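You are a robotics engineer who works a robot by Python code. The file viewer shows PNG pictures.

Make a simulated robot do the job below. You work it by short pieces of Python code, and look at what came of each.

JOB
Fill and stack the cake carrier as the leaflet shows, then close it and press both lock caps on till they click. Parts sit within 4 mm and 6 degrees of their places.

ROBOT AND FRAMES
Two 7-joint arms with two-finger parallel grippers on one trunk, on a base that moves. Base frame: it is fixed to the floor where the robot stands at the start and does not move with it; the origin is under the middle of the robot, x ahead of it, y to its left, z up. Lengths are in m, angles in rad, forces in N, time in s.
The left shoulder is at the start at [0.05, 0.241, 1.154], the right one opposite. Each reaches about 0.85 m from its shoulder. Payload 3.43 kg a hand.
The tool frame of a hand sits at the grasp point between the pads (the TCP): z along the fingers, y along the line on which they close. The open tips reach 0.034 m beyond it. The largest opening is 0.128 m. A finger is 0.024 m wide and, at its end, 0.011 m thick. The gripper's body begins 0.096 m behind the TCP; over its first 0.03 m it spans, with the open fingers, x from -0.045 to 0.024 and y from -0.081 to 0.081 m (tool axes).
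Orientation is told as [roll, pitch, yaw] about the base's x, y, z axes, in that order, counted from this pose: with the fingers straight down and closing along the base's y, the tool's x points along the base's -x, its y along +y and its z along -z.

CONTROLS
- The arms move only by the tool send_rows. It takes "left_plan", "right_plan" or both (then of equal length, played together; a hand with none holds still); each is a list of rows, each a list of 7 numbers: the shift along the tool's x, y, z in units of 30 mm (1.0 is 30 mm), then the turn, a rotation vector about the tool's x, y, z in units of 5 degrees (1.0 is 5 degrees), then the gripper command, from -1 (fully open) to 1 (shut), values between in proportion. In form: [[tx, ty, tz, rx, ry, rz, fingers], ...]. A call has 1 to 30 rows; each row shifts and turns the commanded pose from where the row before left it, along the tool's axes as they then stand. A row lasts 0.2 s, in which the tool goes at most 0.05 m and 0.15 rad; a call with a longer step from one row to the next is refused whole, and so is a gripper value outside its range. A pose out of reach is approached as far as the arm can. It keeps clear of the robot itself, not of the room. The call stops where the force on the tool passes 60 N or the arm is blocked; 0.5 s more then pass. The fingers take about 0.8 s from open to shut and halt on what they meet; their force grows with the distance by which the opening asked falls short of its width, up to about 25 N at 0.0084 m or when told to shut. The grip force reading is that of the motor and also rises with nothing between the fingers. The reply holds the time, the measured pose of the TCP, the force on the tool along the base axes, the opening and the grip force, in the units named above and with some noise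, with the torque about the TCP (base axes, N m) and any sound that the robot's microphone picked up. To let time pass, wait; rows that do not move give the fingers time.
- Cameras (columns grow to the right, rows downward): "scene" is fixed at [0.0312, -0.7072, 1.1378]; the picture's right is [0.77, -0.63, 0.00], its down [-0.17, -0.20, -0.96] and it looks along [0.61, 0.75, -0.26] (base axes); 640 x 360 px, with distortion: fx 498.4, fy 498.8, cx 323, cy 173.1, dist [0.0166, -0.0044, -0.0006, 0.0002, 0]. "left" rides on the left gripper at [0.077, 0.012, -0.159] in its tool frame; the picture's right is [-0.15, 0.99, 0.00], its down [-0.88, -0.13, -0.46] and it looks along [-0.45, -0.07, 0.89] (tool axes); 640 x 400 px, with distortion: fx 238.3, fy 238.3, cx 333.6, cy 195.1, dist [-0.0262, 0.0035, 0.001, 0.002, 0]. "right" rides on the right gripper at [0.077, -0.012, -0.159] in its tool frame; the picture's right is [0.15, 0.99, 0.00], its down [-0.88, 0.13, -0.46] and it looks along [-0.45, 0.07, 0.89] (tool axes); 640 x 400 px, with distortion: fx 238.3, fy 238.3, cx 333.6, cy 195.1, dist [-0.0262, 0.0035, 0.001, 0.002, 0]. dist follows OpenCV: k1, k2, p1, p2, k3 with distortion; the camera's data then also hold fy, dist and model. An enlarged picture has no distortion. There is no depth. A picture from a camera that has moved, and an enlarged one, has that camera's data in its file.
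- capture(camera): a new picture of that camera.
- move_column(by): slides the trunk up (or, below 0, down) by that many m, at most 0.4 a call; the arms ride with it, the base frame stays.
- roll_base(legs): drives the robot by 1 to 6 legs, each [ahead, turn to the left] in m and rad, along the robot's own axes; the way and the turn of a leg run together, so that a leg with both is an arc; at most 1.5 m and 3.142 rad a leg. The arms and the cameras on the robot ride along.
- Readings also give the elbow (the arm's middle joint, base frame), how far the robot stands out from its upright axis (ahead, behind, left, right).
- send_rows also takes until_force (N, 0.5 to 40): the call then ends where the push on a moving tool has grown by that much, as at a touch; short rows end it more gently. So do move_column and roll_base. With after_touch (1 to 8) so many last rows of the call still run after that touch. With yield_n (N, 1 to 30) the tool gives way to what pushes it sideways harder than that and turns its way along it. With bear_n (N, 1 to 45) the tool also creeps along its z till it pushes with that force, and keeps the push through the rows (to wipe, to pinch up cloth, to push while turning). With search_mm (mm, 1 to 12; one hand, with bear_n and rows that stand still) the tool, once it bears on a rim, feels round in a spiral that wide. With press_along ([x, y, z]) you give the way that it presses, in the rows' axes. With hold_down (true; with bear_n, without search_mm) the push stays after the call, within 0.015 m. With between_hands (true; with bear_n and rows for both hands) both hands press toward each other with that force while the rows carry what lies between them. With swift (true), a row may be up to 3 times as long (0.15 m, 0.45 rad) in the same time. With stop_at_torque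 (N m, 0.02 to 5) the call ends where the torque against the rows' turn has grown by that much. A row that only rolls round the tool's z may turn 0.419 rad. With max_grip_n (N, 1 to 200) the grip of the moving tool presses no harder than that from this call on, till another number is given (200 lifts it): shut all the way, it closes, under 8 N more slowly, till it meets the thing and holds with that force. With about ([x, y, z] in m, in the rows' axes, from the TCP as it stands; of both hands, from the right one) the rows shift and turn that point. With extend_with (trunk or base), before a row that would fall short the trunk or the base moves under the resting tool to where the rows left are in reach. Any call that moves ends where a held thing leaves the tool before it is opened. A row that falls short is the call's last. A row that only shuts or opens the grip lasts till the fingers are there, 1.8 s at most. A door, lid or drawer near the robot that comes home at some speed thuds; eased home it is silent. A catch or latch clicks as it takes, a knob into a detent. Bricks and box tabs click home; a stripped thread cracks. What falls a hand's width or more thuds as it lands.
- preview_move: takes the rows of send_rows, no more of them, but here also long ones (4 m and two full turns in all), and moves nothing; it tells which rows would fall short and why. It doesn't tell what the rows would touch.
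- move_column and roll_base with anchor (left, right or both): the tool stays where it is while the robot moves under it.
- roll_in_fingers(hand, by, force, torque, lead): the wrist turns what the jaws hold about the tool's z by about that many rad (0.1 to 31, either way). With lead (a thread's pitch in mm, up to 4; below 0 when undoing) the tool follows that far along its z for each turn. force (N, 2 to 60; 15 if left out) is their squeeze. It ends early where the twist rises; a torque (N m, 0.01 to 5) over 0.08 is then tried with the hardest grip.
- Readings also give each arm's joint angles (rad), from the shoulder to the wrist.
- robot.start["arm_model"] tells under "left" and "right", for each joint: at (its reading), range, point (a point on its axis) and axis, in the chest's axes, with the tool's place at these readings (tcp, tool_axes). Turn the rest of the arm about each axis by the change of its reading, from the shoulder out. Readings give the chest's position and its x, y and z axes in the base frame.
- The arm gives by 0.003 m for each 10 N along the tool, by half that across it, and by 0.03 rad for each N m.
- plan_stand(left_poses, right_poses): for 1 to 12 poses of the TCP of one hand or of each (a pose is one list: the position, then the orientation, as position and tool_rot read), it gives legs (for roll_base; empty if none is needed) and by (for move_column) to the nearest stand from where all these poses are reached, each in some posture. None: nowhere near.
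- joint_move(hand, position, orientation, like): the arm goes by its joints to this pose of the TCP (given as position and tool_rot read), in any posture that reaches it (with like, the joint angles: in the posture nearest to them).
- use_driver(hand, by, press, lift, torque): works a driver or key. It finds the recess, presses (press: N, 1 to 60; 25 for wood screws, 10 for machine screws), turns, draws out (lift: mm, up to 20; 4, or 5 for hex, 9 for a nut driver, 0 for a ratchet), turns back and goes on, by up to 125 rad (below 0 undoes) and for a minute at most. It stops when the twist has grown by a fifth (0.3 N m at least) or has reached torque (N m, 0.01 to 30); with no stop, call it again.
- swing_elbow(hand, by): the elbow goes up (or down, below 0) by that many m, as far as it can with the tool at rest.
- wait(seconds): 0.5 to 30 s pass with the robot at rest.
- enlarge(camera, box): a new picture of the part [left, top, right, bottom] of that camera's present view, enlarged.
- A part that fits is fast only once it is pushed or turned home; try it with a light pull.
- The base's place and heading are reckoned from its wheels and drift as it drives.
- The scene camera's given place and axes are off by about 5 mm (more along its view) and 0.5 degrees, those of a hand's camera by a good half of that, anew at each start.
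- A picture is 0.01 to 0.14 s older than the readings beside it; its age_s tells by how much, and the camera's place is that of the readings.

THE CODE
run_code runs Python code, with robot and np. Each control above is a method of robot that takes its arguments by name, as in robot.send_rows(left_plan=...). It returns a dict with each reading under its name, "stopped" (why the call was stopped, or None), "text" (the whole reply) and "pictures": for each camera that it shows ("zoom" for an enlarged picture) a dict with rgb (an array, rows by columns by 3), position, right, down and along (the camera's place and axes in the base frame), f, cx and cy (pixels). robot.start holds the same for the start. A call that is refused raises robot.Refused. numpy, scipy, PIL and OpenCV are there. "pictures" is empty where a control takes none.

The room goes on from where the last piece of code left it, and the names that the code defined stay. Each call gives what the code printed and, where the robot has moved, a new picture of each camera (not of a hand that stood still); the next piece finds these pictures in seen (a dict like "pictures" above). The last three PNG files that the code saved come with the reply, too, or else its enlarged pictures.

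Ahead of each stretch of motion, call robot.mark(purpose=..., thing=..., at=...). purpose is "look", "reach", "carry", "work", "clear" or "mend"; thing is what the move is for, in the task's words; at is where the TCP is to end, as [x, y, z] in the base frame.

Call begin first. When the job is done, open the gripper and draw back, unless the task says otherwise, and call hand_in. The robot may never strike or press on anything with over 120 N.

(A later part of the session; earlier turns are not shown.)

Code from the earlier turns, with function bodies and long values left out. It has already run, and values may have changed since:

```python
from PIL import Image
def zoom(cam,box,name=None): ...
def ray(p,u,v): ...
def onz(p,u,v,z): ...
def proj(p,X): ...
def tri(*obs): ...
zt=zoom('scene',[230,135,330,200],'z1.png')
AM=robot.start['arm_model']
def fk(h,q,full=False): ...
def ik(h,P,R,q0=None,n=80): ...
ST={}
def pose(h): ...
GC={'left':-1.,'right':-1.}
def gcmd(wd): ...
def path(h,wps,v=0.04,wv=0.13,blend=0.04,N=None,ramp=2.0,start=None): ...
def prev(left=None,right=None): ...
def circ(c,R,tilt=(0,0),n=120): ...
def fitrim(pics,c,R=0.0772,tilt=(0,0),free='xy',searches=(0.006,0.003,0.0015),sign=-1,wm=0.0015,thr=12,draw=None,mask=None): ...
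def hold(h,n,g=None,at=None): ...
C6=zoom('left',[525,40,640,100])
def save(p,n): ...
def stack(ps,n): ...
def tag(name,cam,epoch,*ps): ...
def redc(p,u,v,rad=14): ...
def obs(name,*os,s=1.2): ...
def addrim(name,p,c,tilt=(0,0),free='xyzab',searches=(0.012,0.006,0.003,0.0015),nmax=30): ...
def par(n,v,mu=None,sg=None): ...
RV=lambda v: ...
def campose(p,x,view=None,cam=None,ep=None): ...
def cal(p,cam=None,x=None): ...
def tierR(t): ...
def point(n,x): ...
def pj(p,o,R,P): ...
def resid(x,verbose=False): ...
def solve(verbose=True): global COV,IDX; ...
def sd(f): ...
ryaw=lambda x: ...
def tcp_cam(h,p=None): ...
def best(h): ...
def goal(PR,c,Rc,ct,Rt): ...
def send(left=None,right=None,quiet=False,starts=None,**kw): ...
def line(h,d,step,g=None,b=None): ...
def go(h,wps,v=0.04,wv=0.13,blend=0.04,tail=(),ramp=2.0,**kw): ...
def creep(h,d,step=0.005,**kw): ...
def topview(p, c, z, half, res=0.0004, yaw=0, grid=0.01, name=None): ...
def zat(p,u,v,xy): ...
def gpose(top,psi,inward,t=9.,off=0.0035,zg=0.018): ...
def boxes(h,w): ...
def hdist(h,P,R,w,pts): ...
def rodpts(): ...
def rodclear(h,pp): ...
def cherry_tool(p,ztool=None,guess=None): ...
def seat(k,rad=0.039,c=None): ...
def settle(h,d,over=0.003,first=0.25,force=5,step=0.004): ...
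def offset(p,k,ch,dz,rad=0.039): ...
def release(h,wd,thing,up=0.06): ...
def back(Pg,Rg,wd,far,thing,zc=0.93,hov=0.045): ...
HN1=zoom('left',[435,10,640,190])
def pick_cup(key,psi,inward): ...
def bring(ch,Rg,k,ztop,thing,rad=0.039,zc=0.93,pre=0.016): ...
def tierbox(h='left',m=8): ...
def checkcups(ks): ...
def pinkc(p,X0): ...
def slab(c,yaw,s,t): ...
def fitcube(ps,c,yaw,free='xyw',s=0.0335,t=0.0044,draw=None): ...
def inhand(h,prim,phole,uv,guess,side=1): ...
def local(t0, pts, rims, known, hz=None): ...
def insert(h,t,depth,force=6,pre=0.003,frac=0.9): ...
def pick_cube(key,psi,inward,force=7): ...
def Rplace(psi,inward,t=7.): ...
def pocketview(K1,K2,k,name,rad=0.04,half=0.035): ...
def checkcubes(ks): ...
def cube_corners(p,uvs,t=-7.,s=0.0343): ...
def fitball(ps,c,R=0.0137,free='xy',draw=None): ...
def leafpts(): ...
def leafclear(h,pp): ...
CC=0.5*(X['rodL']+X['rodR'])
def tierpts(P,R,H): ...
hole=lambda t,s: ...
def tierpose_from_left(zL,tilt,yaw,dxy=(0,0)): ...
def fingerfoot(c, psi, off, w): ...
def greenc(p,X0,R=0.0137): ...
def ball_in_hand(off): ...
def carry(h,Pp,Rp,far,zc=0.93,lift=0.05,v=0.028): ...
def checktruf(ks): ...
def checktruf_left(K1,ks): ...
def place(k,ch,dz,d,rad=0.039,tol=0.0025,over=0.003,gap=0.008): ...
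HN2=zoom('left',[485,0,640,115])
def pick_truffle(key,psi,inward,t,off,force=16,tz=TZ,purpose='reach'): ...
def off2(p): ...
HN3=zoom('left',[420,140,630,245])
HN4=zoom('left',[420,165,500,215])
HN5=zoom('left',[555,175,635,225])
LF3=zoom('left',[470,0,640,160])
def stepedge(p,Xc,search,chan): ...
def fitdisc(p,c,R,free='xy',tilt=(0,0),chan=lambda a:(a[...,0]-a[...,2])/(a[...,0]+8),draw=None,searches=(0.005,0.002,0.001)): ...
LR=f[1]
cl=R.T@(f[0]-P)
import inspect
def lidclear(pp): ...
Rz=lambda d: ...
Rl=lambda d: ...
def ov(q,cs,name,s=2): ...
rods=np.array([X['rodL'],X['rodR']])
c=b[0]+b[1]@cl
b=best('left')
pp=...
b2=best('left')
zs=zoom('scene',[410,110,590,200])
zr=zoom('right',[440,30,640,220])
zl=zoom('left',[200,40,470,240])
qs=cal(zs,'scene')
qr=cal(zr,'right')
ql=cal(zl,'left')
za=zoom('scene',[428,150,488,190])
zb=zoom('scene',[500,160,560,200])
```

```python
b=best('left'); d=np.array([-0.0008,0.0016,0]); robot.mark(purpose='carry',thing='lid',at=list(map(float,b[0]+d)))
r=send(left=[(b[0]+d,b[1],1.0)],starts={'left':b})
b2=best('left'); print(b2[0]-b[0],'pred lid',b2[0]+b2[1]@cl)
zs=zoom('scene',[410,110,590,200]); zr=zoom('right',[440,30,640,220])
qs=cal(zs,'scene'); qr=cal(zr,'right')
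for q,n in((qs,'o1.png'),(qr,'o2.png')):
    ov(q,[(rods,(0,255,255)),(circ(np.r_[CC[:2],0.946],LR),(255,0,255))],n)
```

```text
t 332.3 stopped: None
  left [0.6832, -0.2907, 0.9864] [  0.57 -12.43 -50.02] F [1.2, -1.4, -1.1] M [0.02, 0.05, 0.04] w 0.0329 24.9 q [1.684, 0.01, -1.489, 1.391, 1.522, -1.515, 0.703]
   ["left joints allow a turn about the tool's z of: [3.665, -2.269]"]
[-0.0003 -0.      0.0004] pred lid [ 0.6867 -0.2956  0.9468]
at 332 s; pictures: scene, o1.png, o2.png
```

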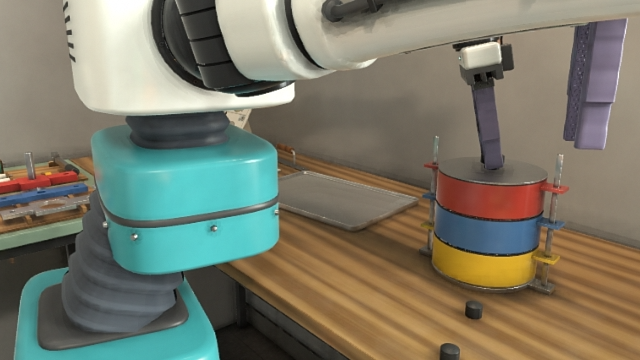

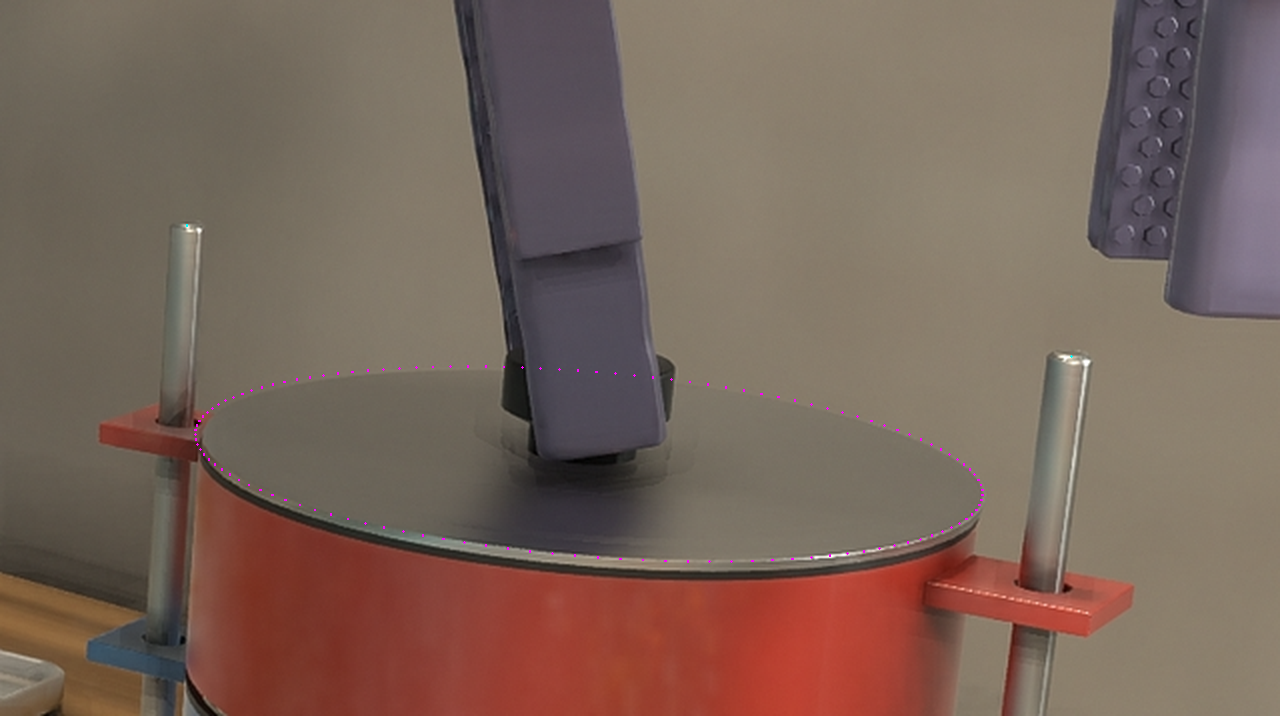

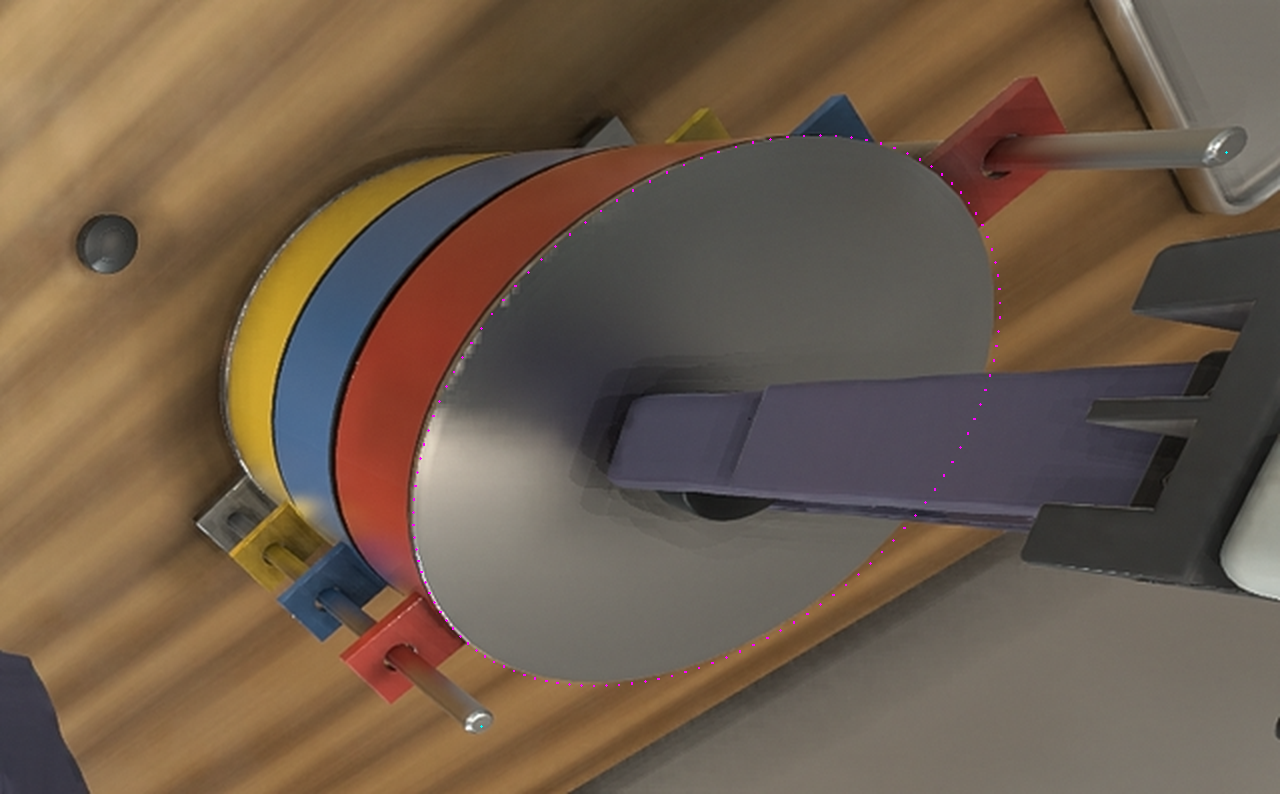

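```python
for n in ['HN1','HN2','HN3','HN4','HN5','C6','zt','LF3']:
    p=globals()[n]; print(n,p['rgb'].shape,np.round(p['position'],3),round(p['f'],1),[k for k in p if k not in('rgb','position','right','down','along','f','cx','cy')])
stack([HN1,HN2,HN3],'o1.png'); stack([HN4,HN5,C6],'o2.png'); stack([zt,LF3],'o3.png')
```

```text
HN1 (397, 640, 3) [0.698 0.313 1.046] 502.8 ['age_s', 'tcp']
HN2 (397, 640, 3) [0.656 0.352 1.024] 769.8 ['age_s']
HN3 (397, 640, 3) [0.712 0.254 1.02 ] 699.3 ['age_s', 'dP']
HN4 (397, 640, 3) [0.712 0.254 1.02 ] 1872.2 ['age_s']
HN5 (397, 640, 3) [0.712 0.254 1.02 ] 1794.1 ['age_s']
C6 (397, 640, 3) [0.692 0.008 1.267] 1242.6 ['age_s', 'view', '_R']
zt (358, 640, 3) [ 0.031 -0.707  1.138] 2750.8 ['age_s', 'view']
LF3 (397, 640, 3) [0.712 0.254 1.02 ] 561.2 ['age_s']
o1.png [397, 397, 397]
o2.png [397, 397, 397]
o3.png [358, 397]
at 332 s; pictures: o1.png, o2.png, o3.png
```

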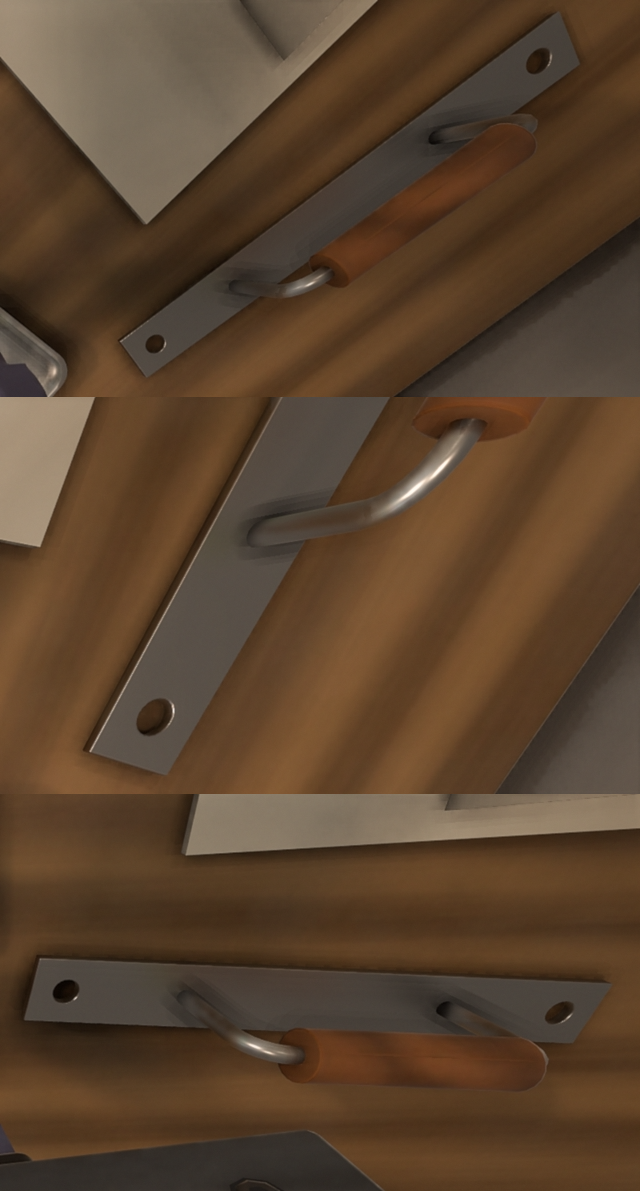

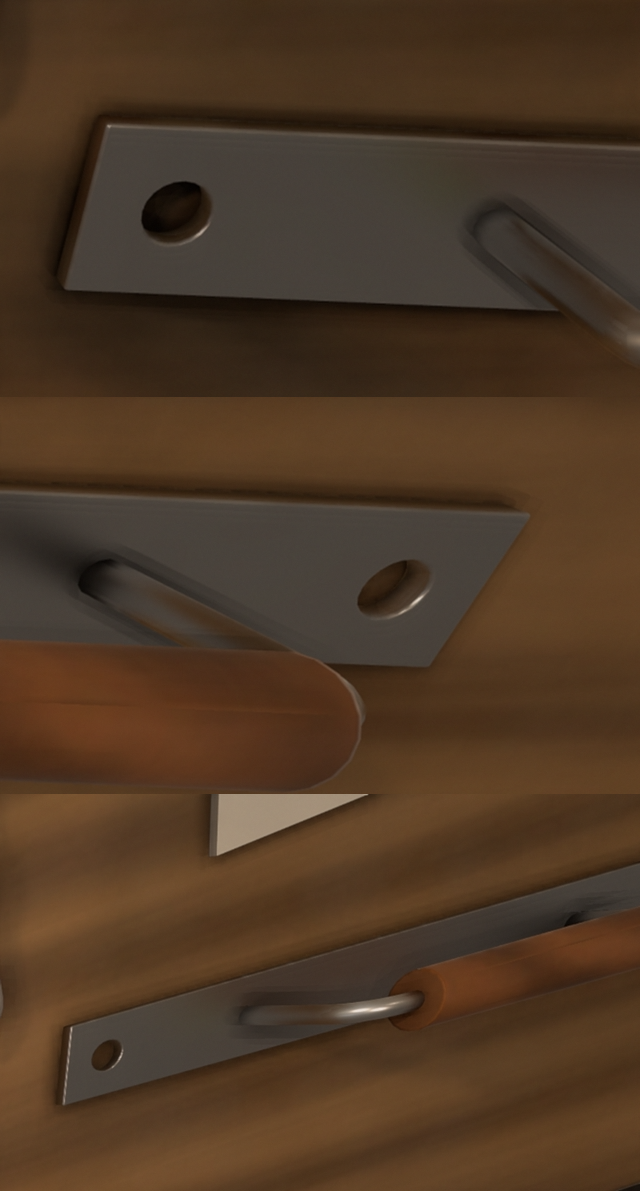

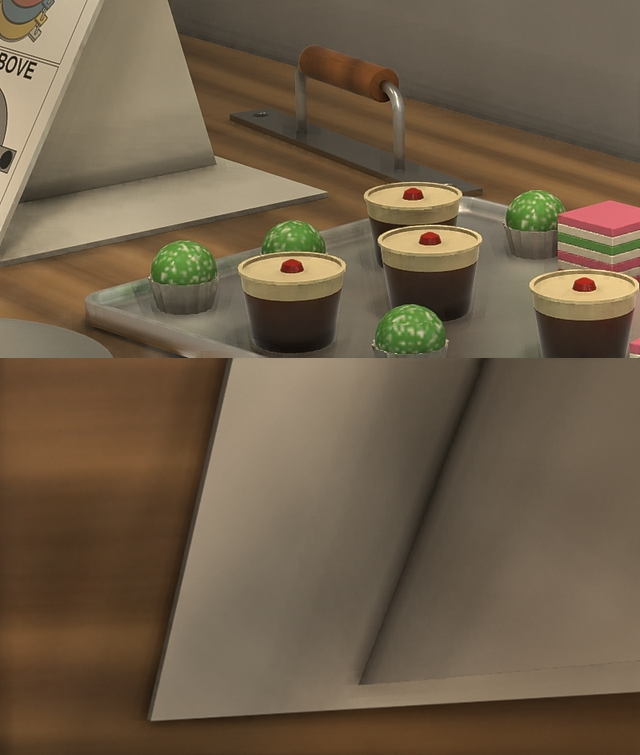

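```python
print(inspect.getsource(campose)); print(HN3['dP'], HN1['tcp'], C6['view'], zt['view']); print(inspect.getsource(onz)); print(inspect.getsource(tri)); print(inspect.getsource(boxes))
q1,q2,q3,q4,q5=[cal(p,'left') for p in(HN1,HN2,HN3,HN4,HN5)]; qz=cal(zt,'scene')
for z in(0.7825,):
    print('HN1',onz(q1,155.5,343.5,z),onz(q1,539,60.5,z))
    print('HN2',onz(q2,155,716-397,z))
    print('HN4/5',onz(q4,177,212.5,z),onz(q5,394,589-397,z))
    print('scene',onz(qz,261,114,z))
    print('corners',[np.round(onz(q4,*u,z),4) for u in((108,125),(66,289))],[np.round(onz(q5,*u,z),4) for u in((530,514-397),(430,667-397))])
    print('legs',onz(q3,189,998-794,z),onz(q3,447,1010-794,z))
print('grip near end',tri([(q1,328,271),(q3,299,1055-794)]) if True else '')
```

```text
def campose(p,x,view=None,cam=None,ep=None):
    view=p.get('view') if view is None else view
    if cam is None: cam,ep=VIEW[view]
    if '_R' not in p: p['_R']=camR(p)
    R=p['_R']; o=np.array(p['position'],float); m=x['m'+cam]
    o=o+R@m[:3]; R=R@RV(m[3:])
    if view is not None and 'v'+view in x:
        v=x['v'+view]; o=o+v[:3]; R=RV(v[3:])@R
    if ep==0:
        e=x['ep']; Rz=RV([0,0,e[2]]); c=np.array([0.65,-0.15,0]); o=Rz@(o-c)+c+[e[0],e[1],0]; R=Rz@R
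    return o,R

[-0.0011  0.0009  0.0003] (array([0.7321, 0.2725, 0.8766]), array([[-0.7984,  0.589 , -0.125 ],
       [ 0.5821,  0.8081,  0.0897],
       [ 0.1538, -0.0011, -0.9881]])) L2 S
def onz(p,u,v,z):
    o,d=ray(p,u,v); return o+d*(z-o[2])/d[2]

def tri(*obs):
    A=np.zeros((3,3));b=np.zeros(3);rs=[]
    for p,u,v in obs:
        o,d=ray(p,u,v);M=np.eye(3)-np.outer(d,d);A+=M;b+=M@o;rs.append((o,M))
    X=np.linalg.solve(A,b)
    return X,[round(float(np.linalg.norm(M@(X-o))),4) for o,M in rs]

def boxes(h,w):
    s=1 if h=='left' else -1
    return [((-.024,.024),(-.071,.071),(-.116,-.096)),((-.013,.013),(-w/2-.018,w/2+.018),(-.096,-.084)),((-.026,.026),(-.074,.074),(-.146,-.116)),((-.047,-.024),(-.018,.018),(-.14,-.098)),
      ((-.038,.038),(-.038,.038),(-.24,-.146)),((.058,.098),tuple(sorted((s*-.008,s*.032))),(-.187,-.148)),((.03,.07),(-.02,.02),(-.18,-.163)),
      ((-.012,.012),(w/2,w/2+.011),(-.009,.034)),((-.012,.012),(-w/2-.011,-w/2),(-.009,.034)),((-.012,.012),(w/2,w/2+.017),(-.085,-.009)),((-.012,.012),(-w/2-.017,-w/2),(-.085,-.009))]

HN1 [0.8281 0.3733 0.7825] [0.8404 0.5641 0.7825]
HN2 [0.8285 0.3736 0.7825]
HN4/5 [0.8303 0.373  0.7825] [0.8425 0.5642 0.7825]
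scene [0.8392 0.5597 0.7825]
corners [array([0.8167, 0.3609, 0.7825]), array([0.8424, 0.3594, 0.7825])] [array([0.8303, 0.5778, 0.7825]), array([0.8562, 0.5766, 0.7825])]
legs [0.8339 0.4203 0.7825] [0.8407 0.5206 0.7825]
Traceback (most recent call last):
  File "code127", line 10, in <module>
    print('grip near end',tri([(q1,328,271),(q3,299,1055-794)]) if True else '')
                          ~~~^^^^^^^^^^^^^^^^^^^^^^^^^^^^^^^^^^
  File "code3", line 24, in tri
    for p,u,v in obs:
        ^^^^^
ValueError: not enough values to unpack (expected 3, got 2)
at 332 s; pictures: none, as the robot has not moved
```

```python
hN=np.array([0.829,0.3735,0.783]); hF=np.array([0.841,0.5635,0.783]); HC=0.5*(hN+hF); e=(hF-hN)/np.linalg.norm(hF-hN); hyaw=np.degrees(np.arctan2(-e[0],e[1])); print(HC,hyaw)
nrm=np.cross(e,[0,0,1.])
def onplane(p,u,v,c,n):
    o,d=ray(p,u,v); return o+d*((c-o)@n)/(d@n)
for q,u,v in((q1,328,271),(q3,299,1055-794),(qz,383,85),(cal(C6),417,998-794)):
    P=onplane(q,u,v,HC,nrm); print(np.round(P,4),round((P-HC)@e,4))
print(tri((q1,328,271),(q3,299,1055-794),(qz,383,85),(cal(C6),417,998-794)))
def handlepts(c,R,zg=0.047,rg=0.0095,Lg=0.039):
    out=[]
    for s in(-1,1):
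        out+=list(circ((0,s*0.095,0),0.0052,n=16))
        a=np.linspace(0,2*np.pi,24,endpoint=False); out+=list(np.c_[rg*np.cos(a),s*Lg+0*a,zg+rg*np.sin(a)])
        out+=[(s*0.013,y,0) for y in np.linspace(-0.108,0.108,40)]+[(x,s*0.108,0) for x in np.linspace(-0.013,0.013,8)]
    return np.array(out)@R.T+c
for q,n in((q1,'o1.png'),(q3,'o2.png'),(qz,'o3.png')): ov(q,[(handlepts(HC,Rz(hyaw)),(0,255,0)),(leafpts(),(255,0,255))],n)
```

```text
[0.835  0.4685 0.783 ] -3.6138807520036473
[0.8328 0.433  0.8223] -0.0356
[0.8326 0.4305 0.8264] -0.0381
[0.8327 0.4326 0.8226] -0.036
[0.8327 0.4322 0.8271] -0.0364
(array([0.8338, 0.434 , 0.8228]), [0.0014, 0.001, 0.0005, 0.0017])
at 332 s; pictures: o1.png, o2.png, o3.png
```

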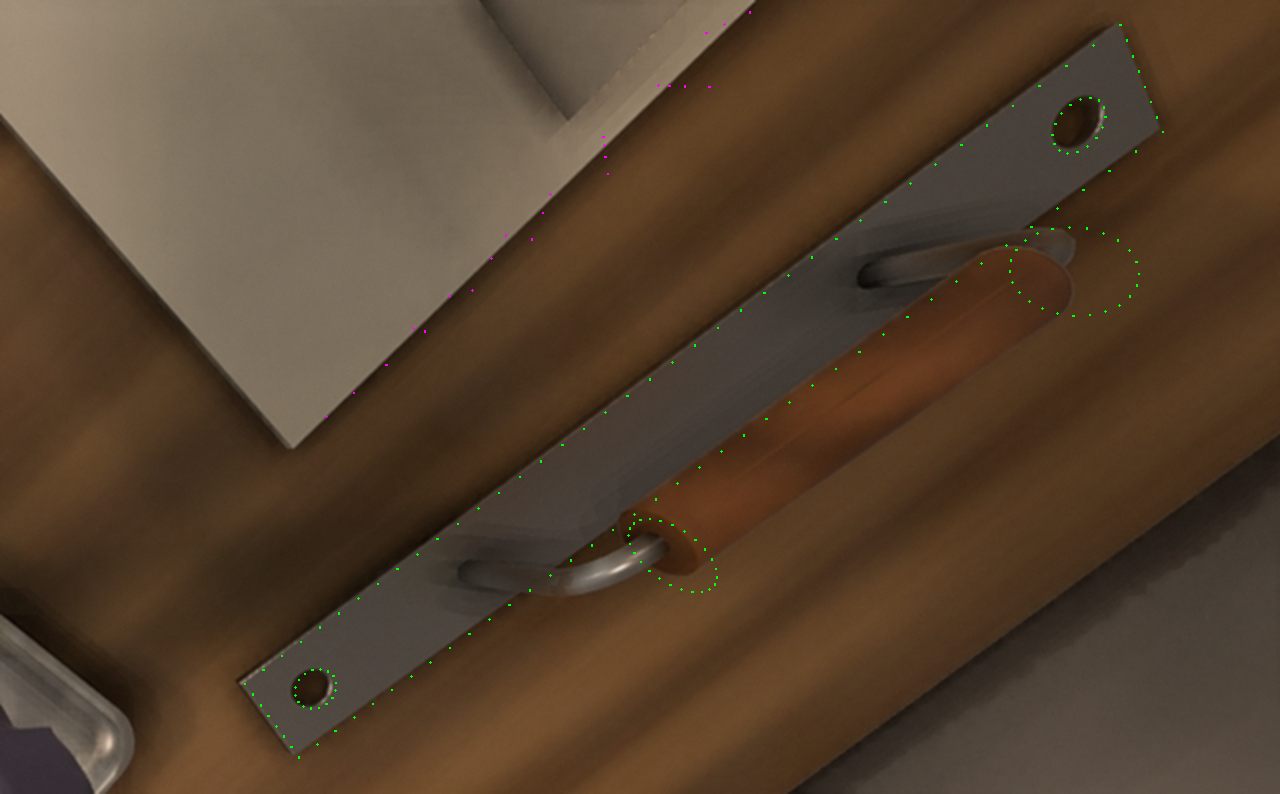

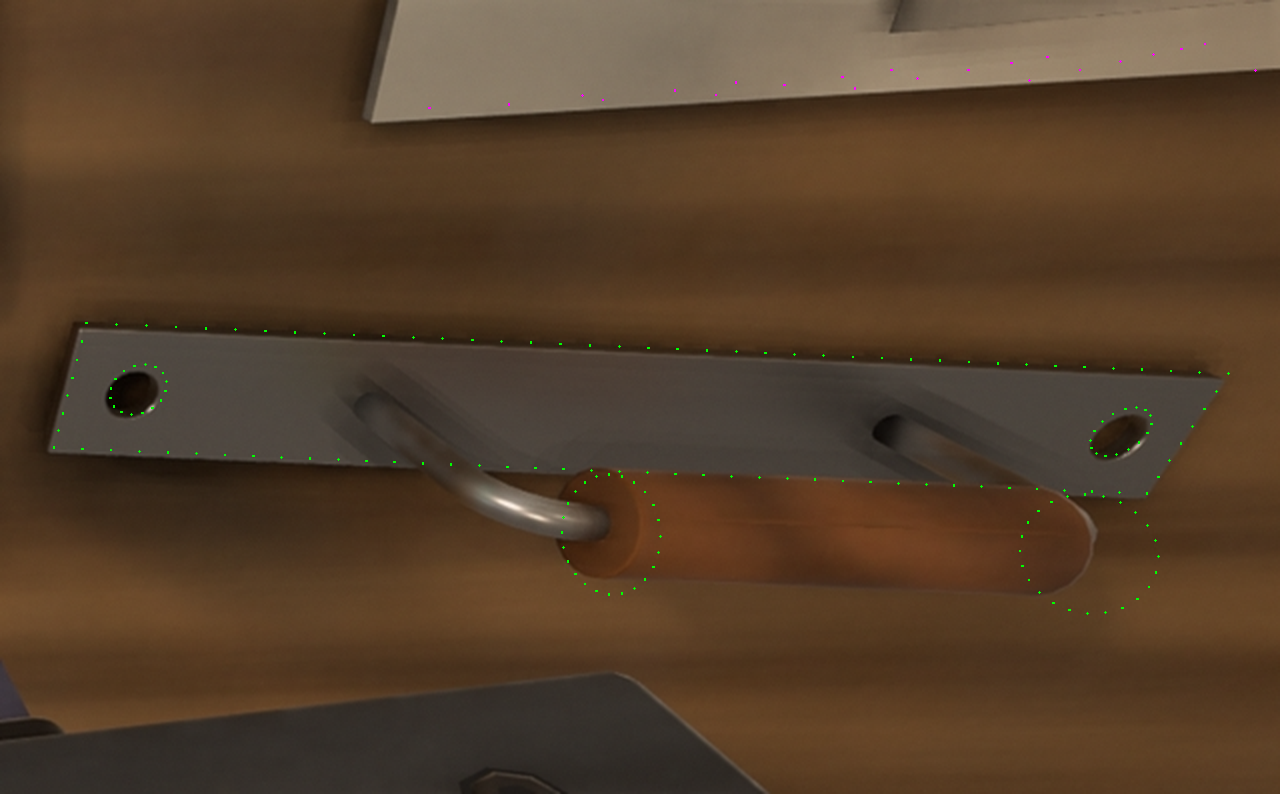

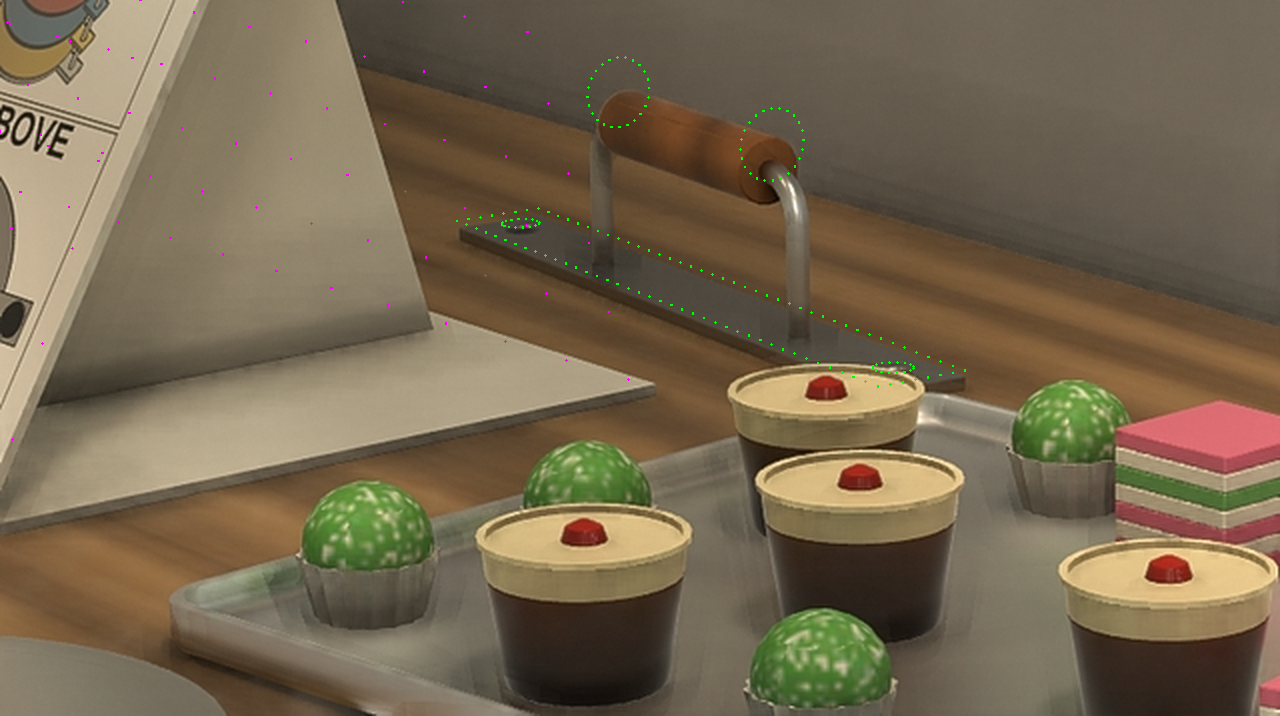

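```python
print(ST['chest position'],ST['chest axes'],ST['left_elbow'],ST['trunk travel left (down, up)'])
CP=np.array(ST['chest position']); CA=np.array(ST['chest axes']).reshape(3,3).T
q=np.array(ST['left_joint angles']); P,R,pts,axs=fk('left',q,True); print(CP+CA@P, pose('left')[0]); print(np.round(pts@CA.T+CP,3)); print(np.round(AM['left']['range'],2))
# leaflet: prop and edges from stored pictures
qL=cal(LF3,'left')
print('foot corner',onz(qL,151,719-358,0.783),onz(q1,146,223,0.783),onz(qz,327,192,0.783))
print('prop foot',onz(qL,359,684-358,0.783),onz(q1,285,60,0.783),onz(qz,216,164,0.783), 'prop front',onz(qz,22,202,0.783))
pa=onz(q1,285,60,0.783); pb=onz(qL,482,0,0.783); print(pb); npl=np.cross(pb-pa,[0,0,1.]); npl/=np.linalg.norm(npl)
print('prop edge higher up',onplane(qz,168,0,pa,npl), onplane(qL,640,661-358,pa,npl))
s0=robot.start['pictures']['scene']; save(s0,'o1.png')
```

```text
[0.2362, -0.107, 1.1467] [[0.9821, -0.1885, 0.0], [0.1885, 0.9821, 0.0], [0.0, 0.0, 1.0]] [0.6289, 0.0459, 1.1848] [-0.319, 0.082]
[ 0.6812 -0.2896  0.985 ] [ 0.6832 -0.2907  0.9864]
[[ 0.319  0.057  1.147]
 [ 0.331  0.12   1.147]
 [ 0.422  0.104  1.157]
 [ 0.63   0.046  1.183]
 [ 0.649 -0.05   1.195]
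 [ 0.647 -0.253  1.216]
 [ 0.655 -0.261  1.162]]
[[-1.15  2.97]
 [-0.4   2.57]
 [-2.57  2.57]
 [ 0.03  2.51]
 [-2.86  2.86]
 [-2.01  2.01]
 [-3.    3.  ]]
foot corner [0.7779 0.4037 0.783 ] [0.776  0.4042 0.783 ] [0.7733 0.3979 0.783 ]
prop foot [0.7645 0.4861 0.783 ] [0.763  0.4866 0.783 ] [0.7599 0.4797 0.783 ] prop front [0.6466 0.4764 0.783 ]
[0.6586 0.4802 0.783 ]
prop edge higher up [0.7384 0.4851 0.8708] [0.7424 0.4853 0.8597]
at 332 s; pictures: o1.png
```

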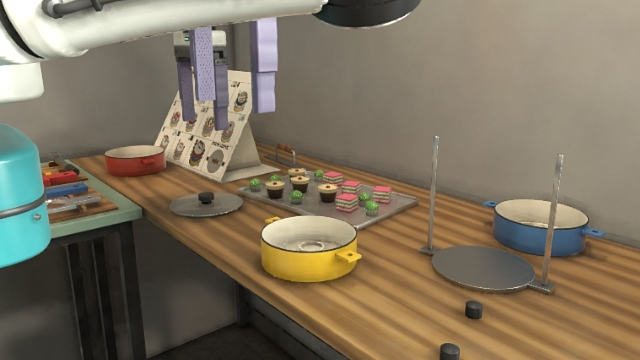

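```python
def links(h,q=None):
    CP=np.array(ST['chest position']); CA=np.array(ST['chest axes']).reshape(3,3).T
    q=np.array(ST[h+'_joint angles']) if q is None else q; P,R,pts,axs=fk(h,q,True); return pts@CA.T+CP, CP+CA@P
pr,_=links('right'); print(np.round(pr,3))
sc=cal(robot.capture(camera='scene')['pictures']['scene'],'scene')
def linedist(o,d,a,b_):
    u=(b_-a)/np.linalg.norm(b_-a); n=np.cross(d,u); n/=np.linalg.norm(n); t=np.linalg.lstsq(np.c_[d,-u],a-o,rcond=None)[0]; return round(abs((a-o)@n),4),round(t[1],3)
for u,v in((360,63),(400,54),(450,43),(500,33),(560,24),(620,15)): print(u,v,linedist(*ray(sc,u,v),pr[3],pr[5]))
s0c=cal(s0,'scene'); print('corner px',proj(s0c,np.array([[0.705,0.41,1.046],[0.587,0.395,0.78]])), [np.round(onplane(s0c,251,71,np.array([0,y,0]),np.array([0,1.,0])),3) for y in(0.39,0.40,0.41)])
S=links('left')[0][1]; print(S)
LP=np.array([[0.587+0.118*s-0.07*dy,0.395+0.01*s+dy,0.78+0.268*s] for s in np.linspace(0,1,30) for dy in np.linspace(0,0.38,20)]+[[0.764-0.064*s,0.485,0.783+0.22*s] for s in np.linspace(0,1,20)])
def segd(a,b_,pts):
    u=b_-a; t=np.clip((pts-a)@u/(u@u),0,1); return np.linalg.norm(a+t[:,None]*u-pts,axis=1).min()
GA=HC+[0,0,0.0405]
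for dz in(0,0.06):
  for t in(20,25,30,35,40,45):
    R=Rplace(90+hyaw,True,t); P=GA-R@np.array([0,0,0.01]); W=P-R[:,2]*0.236; S_=S+[0,0,dz]; D=np.linalg.norm(W-S_); u=(W-S_)/D
    a=(0.31**2-0.301**2+D*D)/(2*D); rr=np.sqrt(max(0.31**2-a*a,0)); l=np.cross([0,0,1.],u); l/=np.linalg.norm(l); up_=np.cross(u,l)
    print(dz,t,round(D,3),round(rr,3),[round(segd(S_+a*u+rr*(np.cos(s)*l+np.sin(s)*up_),W,LP),3) for s in np.radians([-60,-30,0,30,60,90])],'hand',round(hdist('left',P,R,0.05,LP).min(),3))
```

```text
[[ 0.252 -0.29   1.147]
 [ 0.24  -0.353  1.147]
 [ 0.255 -0.444  1.156]
 [ 0.309 -0.653  1.187]
 [ 0.387 -0.611  1.229]
 [ 0.529 -0.487  1.305]
 [ 0.529 -0.487  1.25 ]]
360 63 (np.float64(0.1389), np.float64(-0.237))
400 54 (np.float64(0.1367), np.float64(-0.193))
450 43 (np.float64(0.1284), np.float64(-0.126))
500 33 (np.float64(0.1138), np.float64(-0.062))
560 24 (np.float64(0.0918), np.float64(-0.015))
620 15 (np.float64(0.0697), np.float64(-0.001))
corner px [[253.7735  72.8676]
 [220.3798 183.4523]] [array([0.685, 0.39 , 1.053]), array([0.691, 0.4  , 1.052]), array([0.697, 0.41 , 1.051])]
[0.3308 0.1204 1.1467]
0 20 0.572 0.107 [np.float64(0.058), np.float64(0.042), np.float64(0.043), np.float64(0.06), np.float64(0.08), np.float64(0.095)] hand 0.04
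0 25 0.563 0.118 [np.float64(0.072), np.float64(0.054), np.float64(0.05), np.float64(0.065), np.float64(0.086), np.float64(0.103)] hand 0.04
0 30 0.556 0.126 [np.float64(0.085), np.float64(0.066), np.float64(0.058), np.float64(0.072), np.float64(0.094), np.float64(0.113)] hand 0.04
0 35 0.551 0.132 [np.float64(0.099), np.float64(0.077), np.float64(0.069), np.float64(0.079), np.float64(0.102), np.float64(0.123)] hand 0.039
0 40 0.547 0.137 [np.float64(0.111), np.float64(0.088), np.float64(0.079), np.float64(0.087), np.float64(0.111), np.float64(0.133)] hand 0.039
0 45 0.544 0.139 [np.float64(0.123), np.float64(0.098), np.float64(0.088), np.float64(0.095), np.float64(0.119), np.float64(0.144)] hand 0.039
0.06 20 0.585 0.089 [np.float64(0.061), np.float64(0.052), np.float64(0.056), np.float64(0.069), np.float64(0.085), np.float64(0.097)] hand 0.04
0.06 25 0.577 0.1 [np.float64(0.074), np.float64(0.061), np.float64(0.061), np.float64(0.074), np.float64(0.091), np.float64(0.105)] hand 0.04
0.06 30 0.571 0.108 [np.float64(0.088), np.float64(0.072), np.float64(0.068), np.float64(0.08), np.float64(0.098), np.float64(0.114)] hand 0.04
0.06 35 0.567 0.114 [np.float64(0.102), np.float64(0.084), np.float64(0.077), np.float64(0.087), np.float64(0.106), np.float64(0.124)] hand 0.039
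0.06 40 0.564 0.117 [np.float64(0.115), np.float64(0.096), np.float64(0.088), np.float64(0.095), np.float64(0.115), np.float64(0.134)] hand 0.039
0.06 45 0.564 0.118 [np.float64(0.127), np.float64(0.108), np.float64(0.098), np.float64(0.104), np.float64(0.124), np.float64(0.145)] hand 0.039
at 332 s; pictures: none, as the robot has not moved
```

```python
for u,v in((360,63),(400,54),(450,43),(500,33),(560,24),(620,15)): print(u,v,linedist(*ray(sc,u,v),pr[1],pr[3]))
st=robot.start; CP0=np.array(st['chest position']); CA0=np.array(st['chest axes']).reshape(3,3).T
_,_,p0,_=fk('right',np.array(st['right_joint angles']),True); p0=p0@CA0.T+CP0; print(np.round(p0,3)); print(proj(s0c,p0))
for u,v in((60,57),(120,46),(180,31),(240,22),(300,15)): print(u,v,linedist(*ray(s0c,u,v),p0[3],p0[5]))
pR=robot.capture(camera='right')['pictures']['right']; pL=robot.capture(camera='left')['pictures']['left']; stack([pR,pL],'o1.png')
stack([st['pictures']['left'],st['pictures']['right']],'o2.png')
```

```text
360 63 (np.float64(0.038), np.float64(0.101))
400 54 (np.float64(0.0355), np.float64(0.13))
450 43 (np.float64(0.033), np.float64(0.163))
500 33 (np.float64(0.0313), np.float64(0.192))
560 24 (np.float64(0.0309), np.float64(0.222))
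620 15 (np.float64(0.0307), np.float64(0.247))
[[ 0.05  -0.177  1.154]
 [ 0.05  -0.242  1.154]
 [ 0.117 -0.305  1.163]
 [ 0.286 -0.44   1.194]
 [ 0.312 -0.359  1.241]
 [ 0.33  -0.174  1.327]
 [ 0.33  -0.174  1.272]]
[[ -78.8943   14.5183]
 [ -76.2711   11.9575]
 [  50.8579   -1.2974]
 [ 370.6003  -50.5785]
 [ 323.9605  -99.75  ]
 [ 225.8103 -154.002 ]
 [ 228.6581  -94.8077]]
60 57 (np.float64(0.1961), np.float64(-0.106))
120 46 (np.float64(0.1709), np.float64(-0.035))
180 31 (np.float64(0.1356), np.float64(0.019))
240 22 (np.float64(0.0978), np.float64(0.028))
300 15 (np.float64(0.0626), np.float64(0.006))
o1.png [400, 400]
o2.png [400, 400]
at 332 s; pictures: o1.png, o2.png
```

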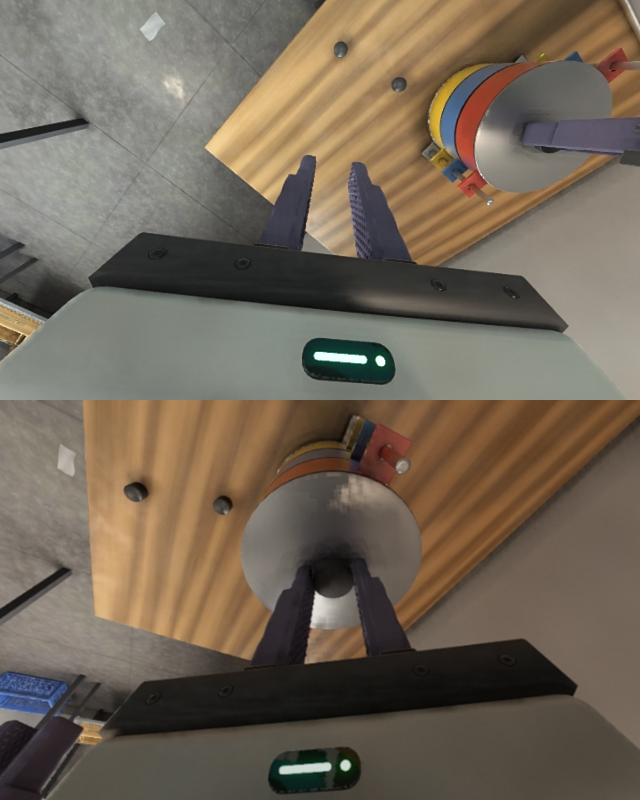

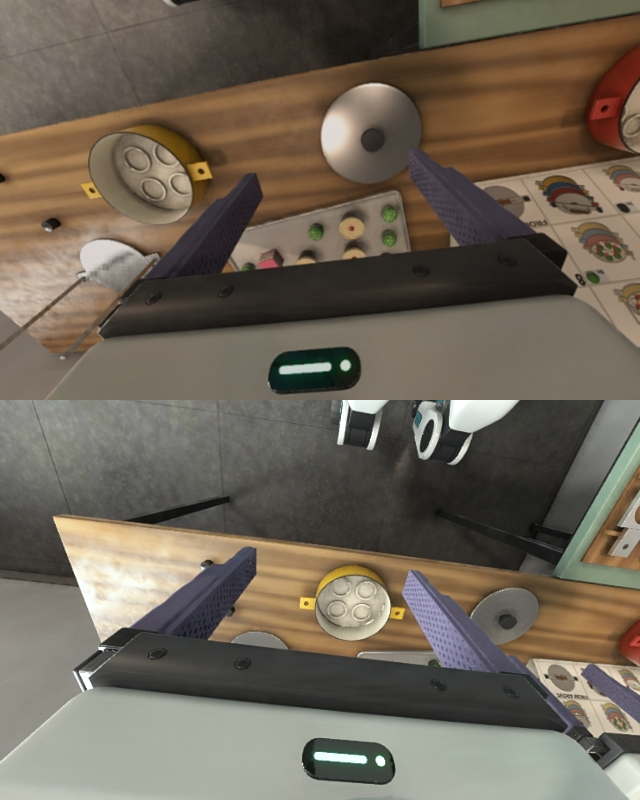

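```python
RH=Rplace(90+hyaw,True,36); eH=Rz(hyaw)@[0,1,0]
PH=GA-0.002*eH-RH@np.array([0,0,0.008]); PH1=PH-RH[:,2]*0.085
b=best('left'); g1=gcmd(0.055); g2=gcmd(0.05)
st_=(b[0],b[1]); GC_old=GC['left']; GC['left']=g1
wps=[(b[0]+[0,0.004,0.075],b[1],g1),((0.70,-0.10,1.06),Rplace(-10,True,16),g1),((0.775,0.15,1.01),Rplace(50,True,27),g2),(PH-RH[:,2]*0.15,Rplace(84,True,36),g2),(PH1,RH,g2)]
ppH=[(b[0],b[1],g1)]*2+path('left',wps,v=0.04,wv=0.13,blend=0.04,start=b,ramp=2); GC['left']=GC_old
print(len(ppH),rodclear('left',ppH),leafclear('left',ppH),PH,PH1)
prev(left=ppH)
prev(left=ppH+[(PH-RH[:,2]*s,RH,g2) for s in(0.04,0)])
```

```text
27 0.038 0.043 [0.8346 0.4618 0.83  ] [0.8314 0.4119 0.8987]
27 rows: every row is in reach
29 rows: every row is in reach
at 332 s; pictures: scene
```

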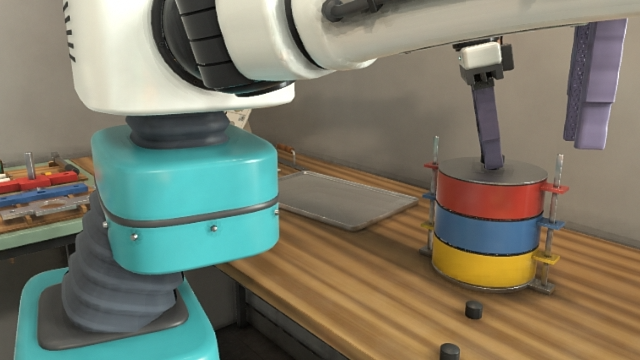

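```python
r=release('left',0.055,'lid',up=0.06); print(r['stopped'])
robot.mark(purpose='reach',thing='handle bar',at=list(map(float,PH)))
b=best('left')
wps=[((0.688,-0.24,1.065),Rplace(-42,True,13),g1),((0.705,-0.09,1.06),Rplace(-10,True,16),g1),((0.775,0.15,1.01),Rplace(50,True,27),g2),(PH-RH[:,2]*0.15,Rplace(84,True,36),g2),(PH1,RH,g2)]
pp=path('left',wps,v=0.04,wv=0.13,blend=0.04,start=b,ramp=2); print(len(pp),rodclear('left',pp),leafclear('left',pp))
r=send(left=pp,starts={'left':b}); print(ST['left_elbow'])
pl,_=links('left'); print(np.round(pl,3),segd(pl[3],pl[5],LP))
zs=zoom('scene',[410,110,590,200],'o1.png')
```

```text
None
24 0.0414 0.043
t 339.7 stopped: None
  left [0.8293, 0.4132, 0.9018] [  0.29 -36.04  86.  ] F [-0.8, -0.2, 1.1] M [-0.02, 0.05, 0.01] w 0.0506 0.1 q [1.541, 1.107, -1.73, 1.257, 1.014, -1.583, 1.892]
   ["left joints allow a turn about the tool's z of: [4.887, -1.047]"]
[0.5356, 0.3538, 1.1466]
[[0.318 0.056 1.151]
 [0.33  0.119 1.151]
 [0.387 0.193 1.15 ]
 [0.534 0.354 1.143]
 [0.63  0.341 1.127]
 [0.82  0.275 1.09 ]
 [0.822 0.307 1.046]] 0.11633339773781733
at 340 s; pictures: scene, left, o1.png
```

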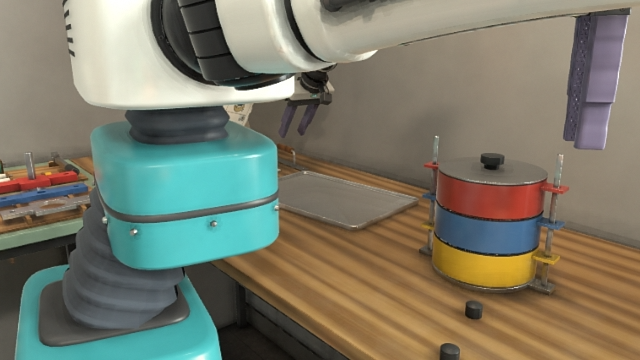

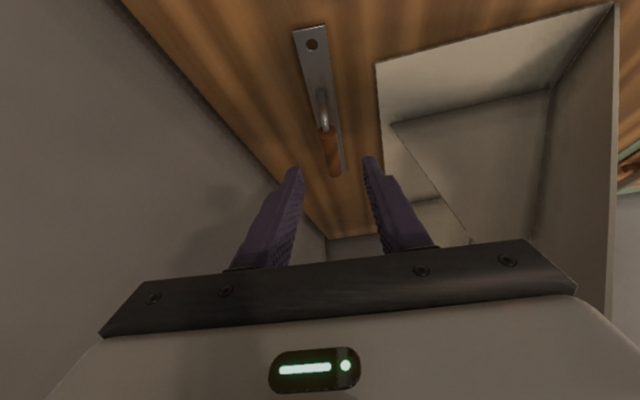

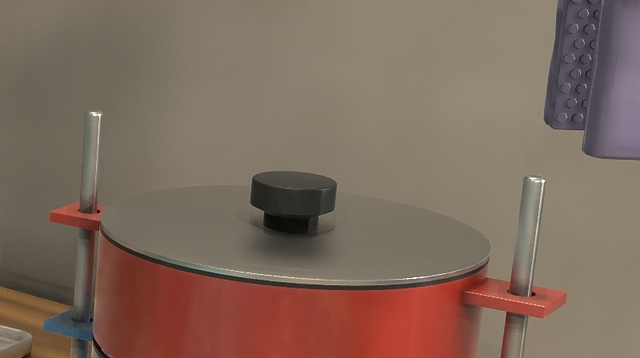

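```python
HB=[215,15,455,190]
zl=zoom('left',HB); ql=cal(zl,'left'); hp=lambda c,R: handlepts(c,R,zg=0.0405,rg=0.0085,Lg=0.035)
ov(ql,[(hp(HC,Rz(hyaw)),(0,255,0))],'o1.png')
pf=cal(seen['left'],'left')
print('leaf near edge', [np.round(onplane(pf,u,v,np.array([0,0.40,0]),np.array([-0.083,1.,0]) if False else np.array([0,1.,0])),3) for u,v in((618,5),(617,100),(616,200),(612,300))])
def toch(P,R):
    CP=np.array(ST['chest position']); CA=np.array(ST['chest axes']).reshape(3,3).T; return CA.T@(P-CP),CA.T@R
q=np.array(ST['left_joint angles'])
for s in(0.06,0.03,0):
    q,err=ik('left',*toch(PH-RH[:,2]*s,RH),q0=q); pl,_=links('left',q); print(np.round(q,2),round(err,4),np.round(pl[3],3),np.round(pl[4],3),np.round(pl[5],3),round(segd(pl[4],pl[5],LP),3))
zsc=zoom('scene',[215,80,355,175],'o2.png')
```

```text
leaf near edge [array([0.578, 0.4  , 0.78 ]), array([0.635, 0.4  , 0.875]), array([0.675, 0.4  , 0.941]), array([0.703, 0.4  , 0.988])]
[ 1.5   1.09 -1.74  1.19  1.02 -1.51  1.88] 0.0 [0.537 0.351 1.136] [0.633 0.344 1.116] [0.824 0.288 1.069] 0.096
[ 1.45  1.08 -1.75  1.11  1.02 -1.43  1.86] 0.0 [0.539 0.349 1.128] [0.634 0.348 1.102] [0.825 0.306 1.045] 0.08
[ 1.39  1.06 -1.76  1.02  1.03 -1.35  1.84] 0.0 [0.542 0.344 1.118] [0.635 0.351 1.088] [0.826 0.323 1.021] 0.066
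at 340 s; pictures: o1.png, o2.png
```

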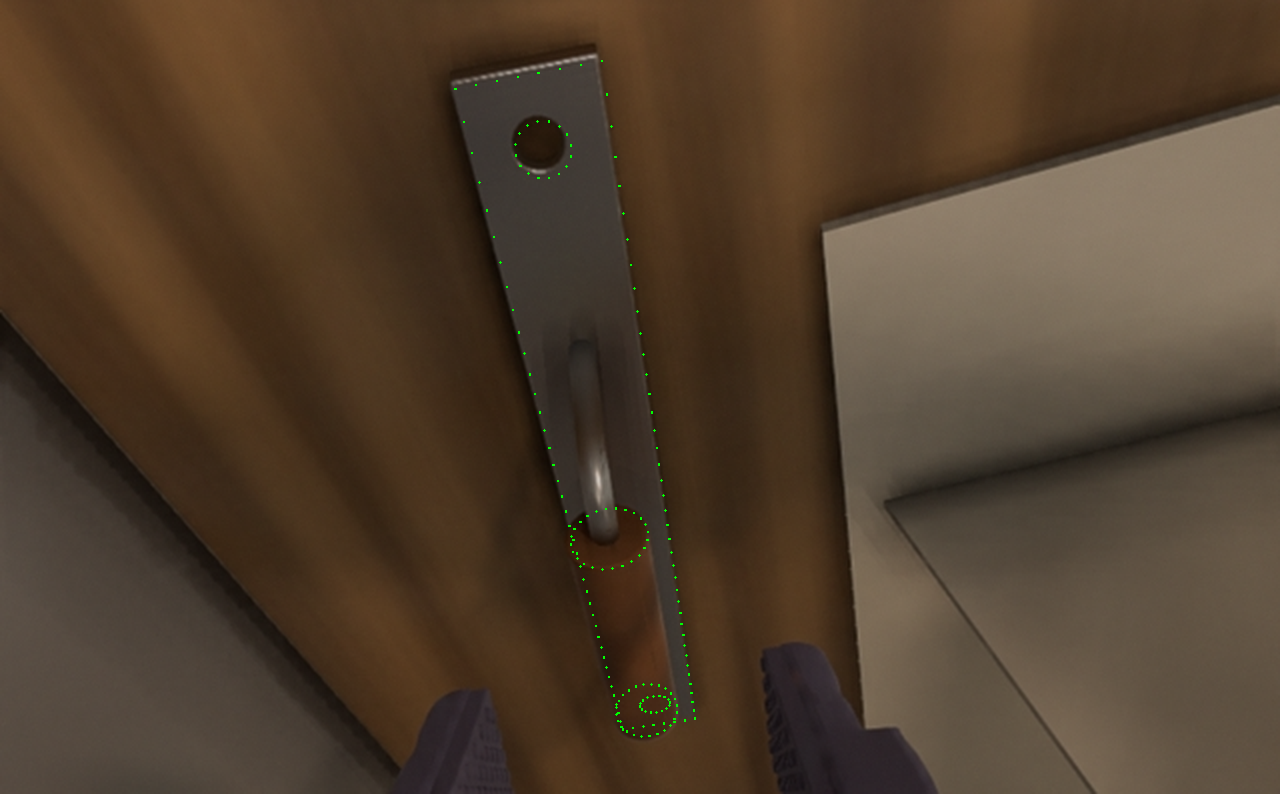

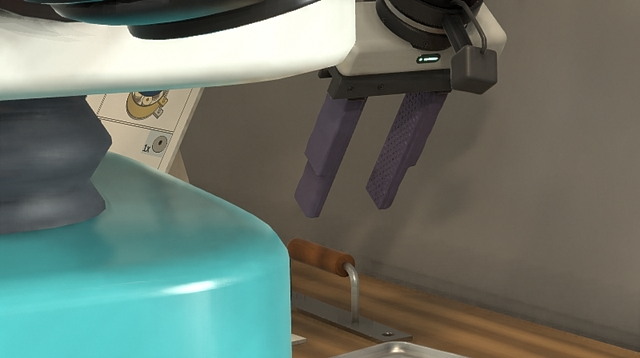

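```python
ze=zoom('left',[520,0,640,330],'o1.png')
save(dict(rgb=np.array(Image.fromarray(s0['rgb'][55:195,190:290]).resize((600,840),Image.BICUBIC))),'o2.png')
def plane(p,a,b_):
    o,d1=ray(p,*a); _,d2=ray(p,*b_); n=np.cross(d1,d2); return o,n/np.linalg.norm(n)
o_,n_=plane(pf,(617,20),(613,280))
for u,v in((251,71),(222,181)): print(np.round(onplane(s0c,u,v,o_,n_),3))
for t in(36,40,44,48):
    R=Rplace(90+hyaw,True,t); P=GA-0.002*eH-R@np.array([0,0,0.008]); q=np.array(ST['left_joint angles'])
    for s in(0.06,0.03,0): q,err=ik('left',*toch(P-R[:,2]*s,R),q0=q)
    pl,_=links('left',q); print(t,np.round(q,2),round(err,4),np.round(pl[3],3),np.round(pl[4],3),np.round(pl[5],3),round(segd(pl[4],pl[5],LP),3))
```

```text
[0.712 0.435 1.049]
[0.59  0.391 0.787]
36 [ 1.39  1.06 -1.76  1.02  1.03 -1.35  1.84] 0.0 [0.542 0.344 1.118] [0.635 0.351 1.088] [0.826 0.323 1.021] 0.066
40 [ 1.39  1.04 -1.78  1.05  0.97 -1.37  1.9 ] 0.0 [0.545 0.341 1.116] [0.638 0.344 1.083] [0.825 0.31  1.01 ] 0.073
44 [ 1.38  1.02 -1.81  1.06  0.91 -1.39  1.96] 0.0 [0.549 0.337 1.113] [0.64  0.337 1.078] [0.824 0.297 0.999] 0.08
48 [ 1.37  1.   -1.83  1.07  0.86 -1.41  2.01] 0.0 [0.553 0.332 1.11 ] [0.644 0.33  1.072] [0.823 0.286 0.987] 0.087
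at 340 s; pictures: o1.png, o2.png
```

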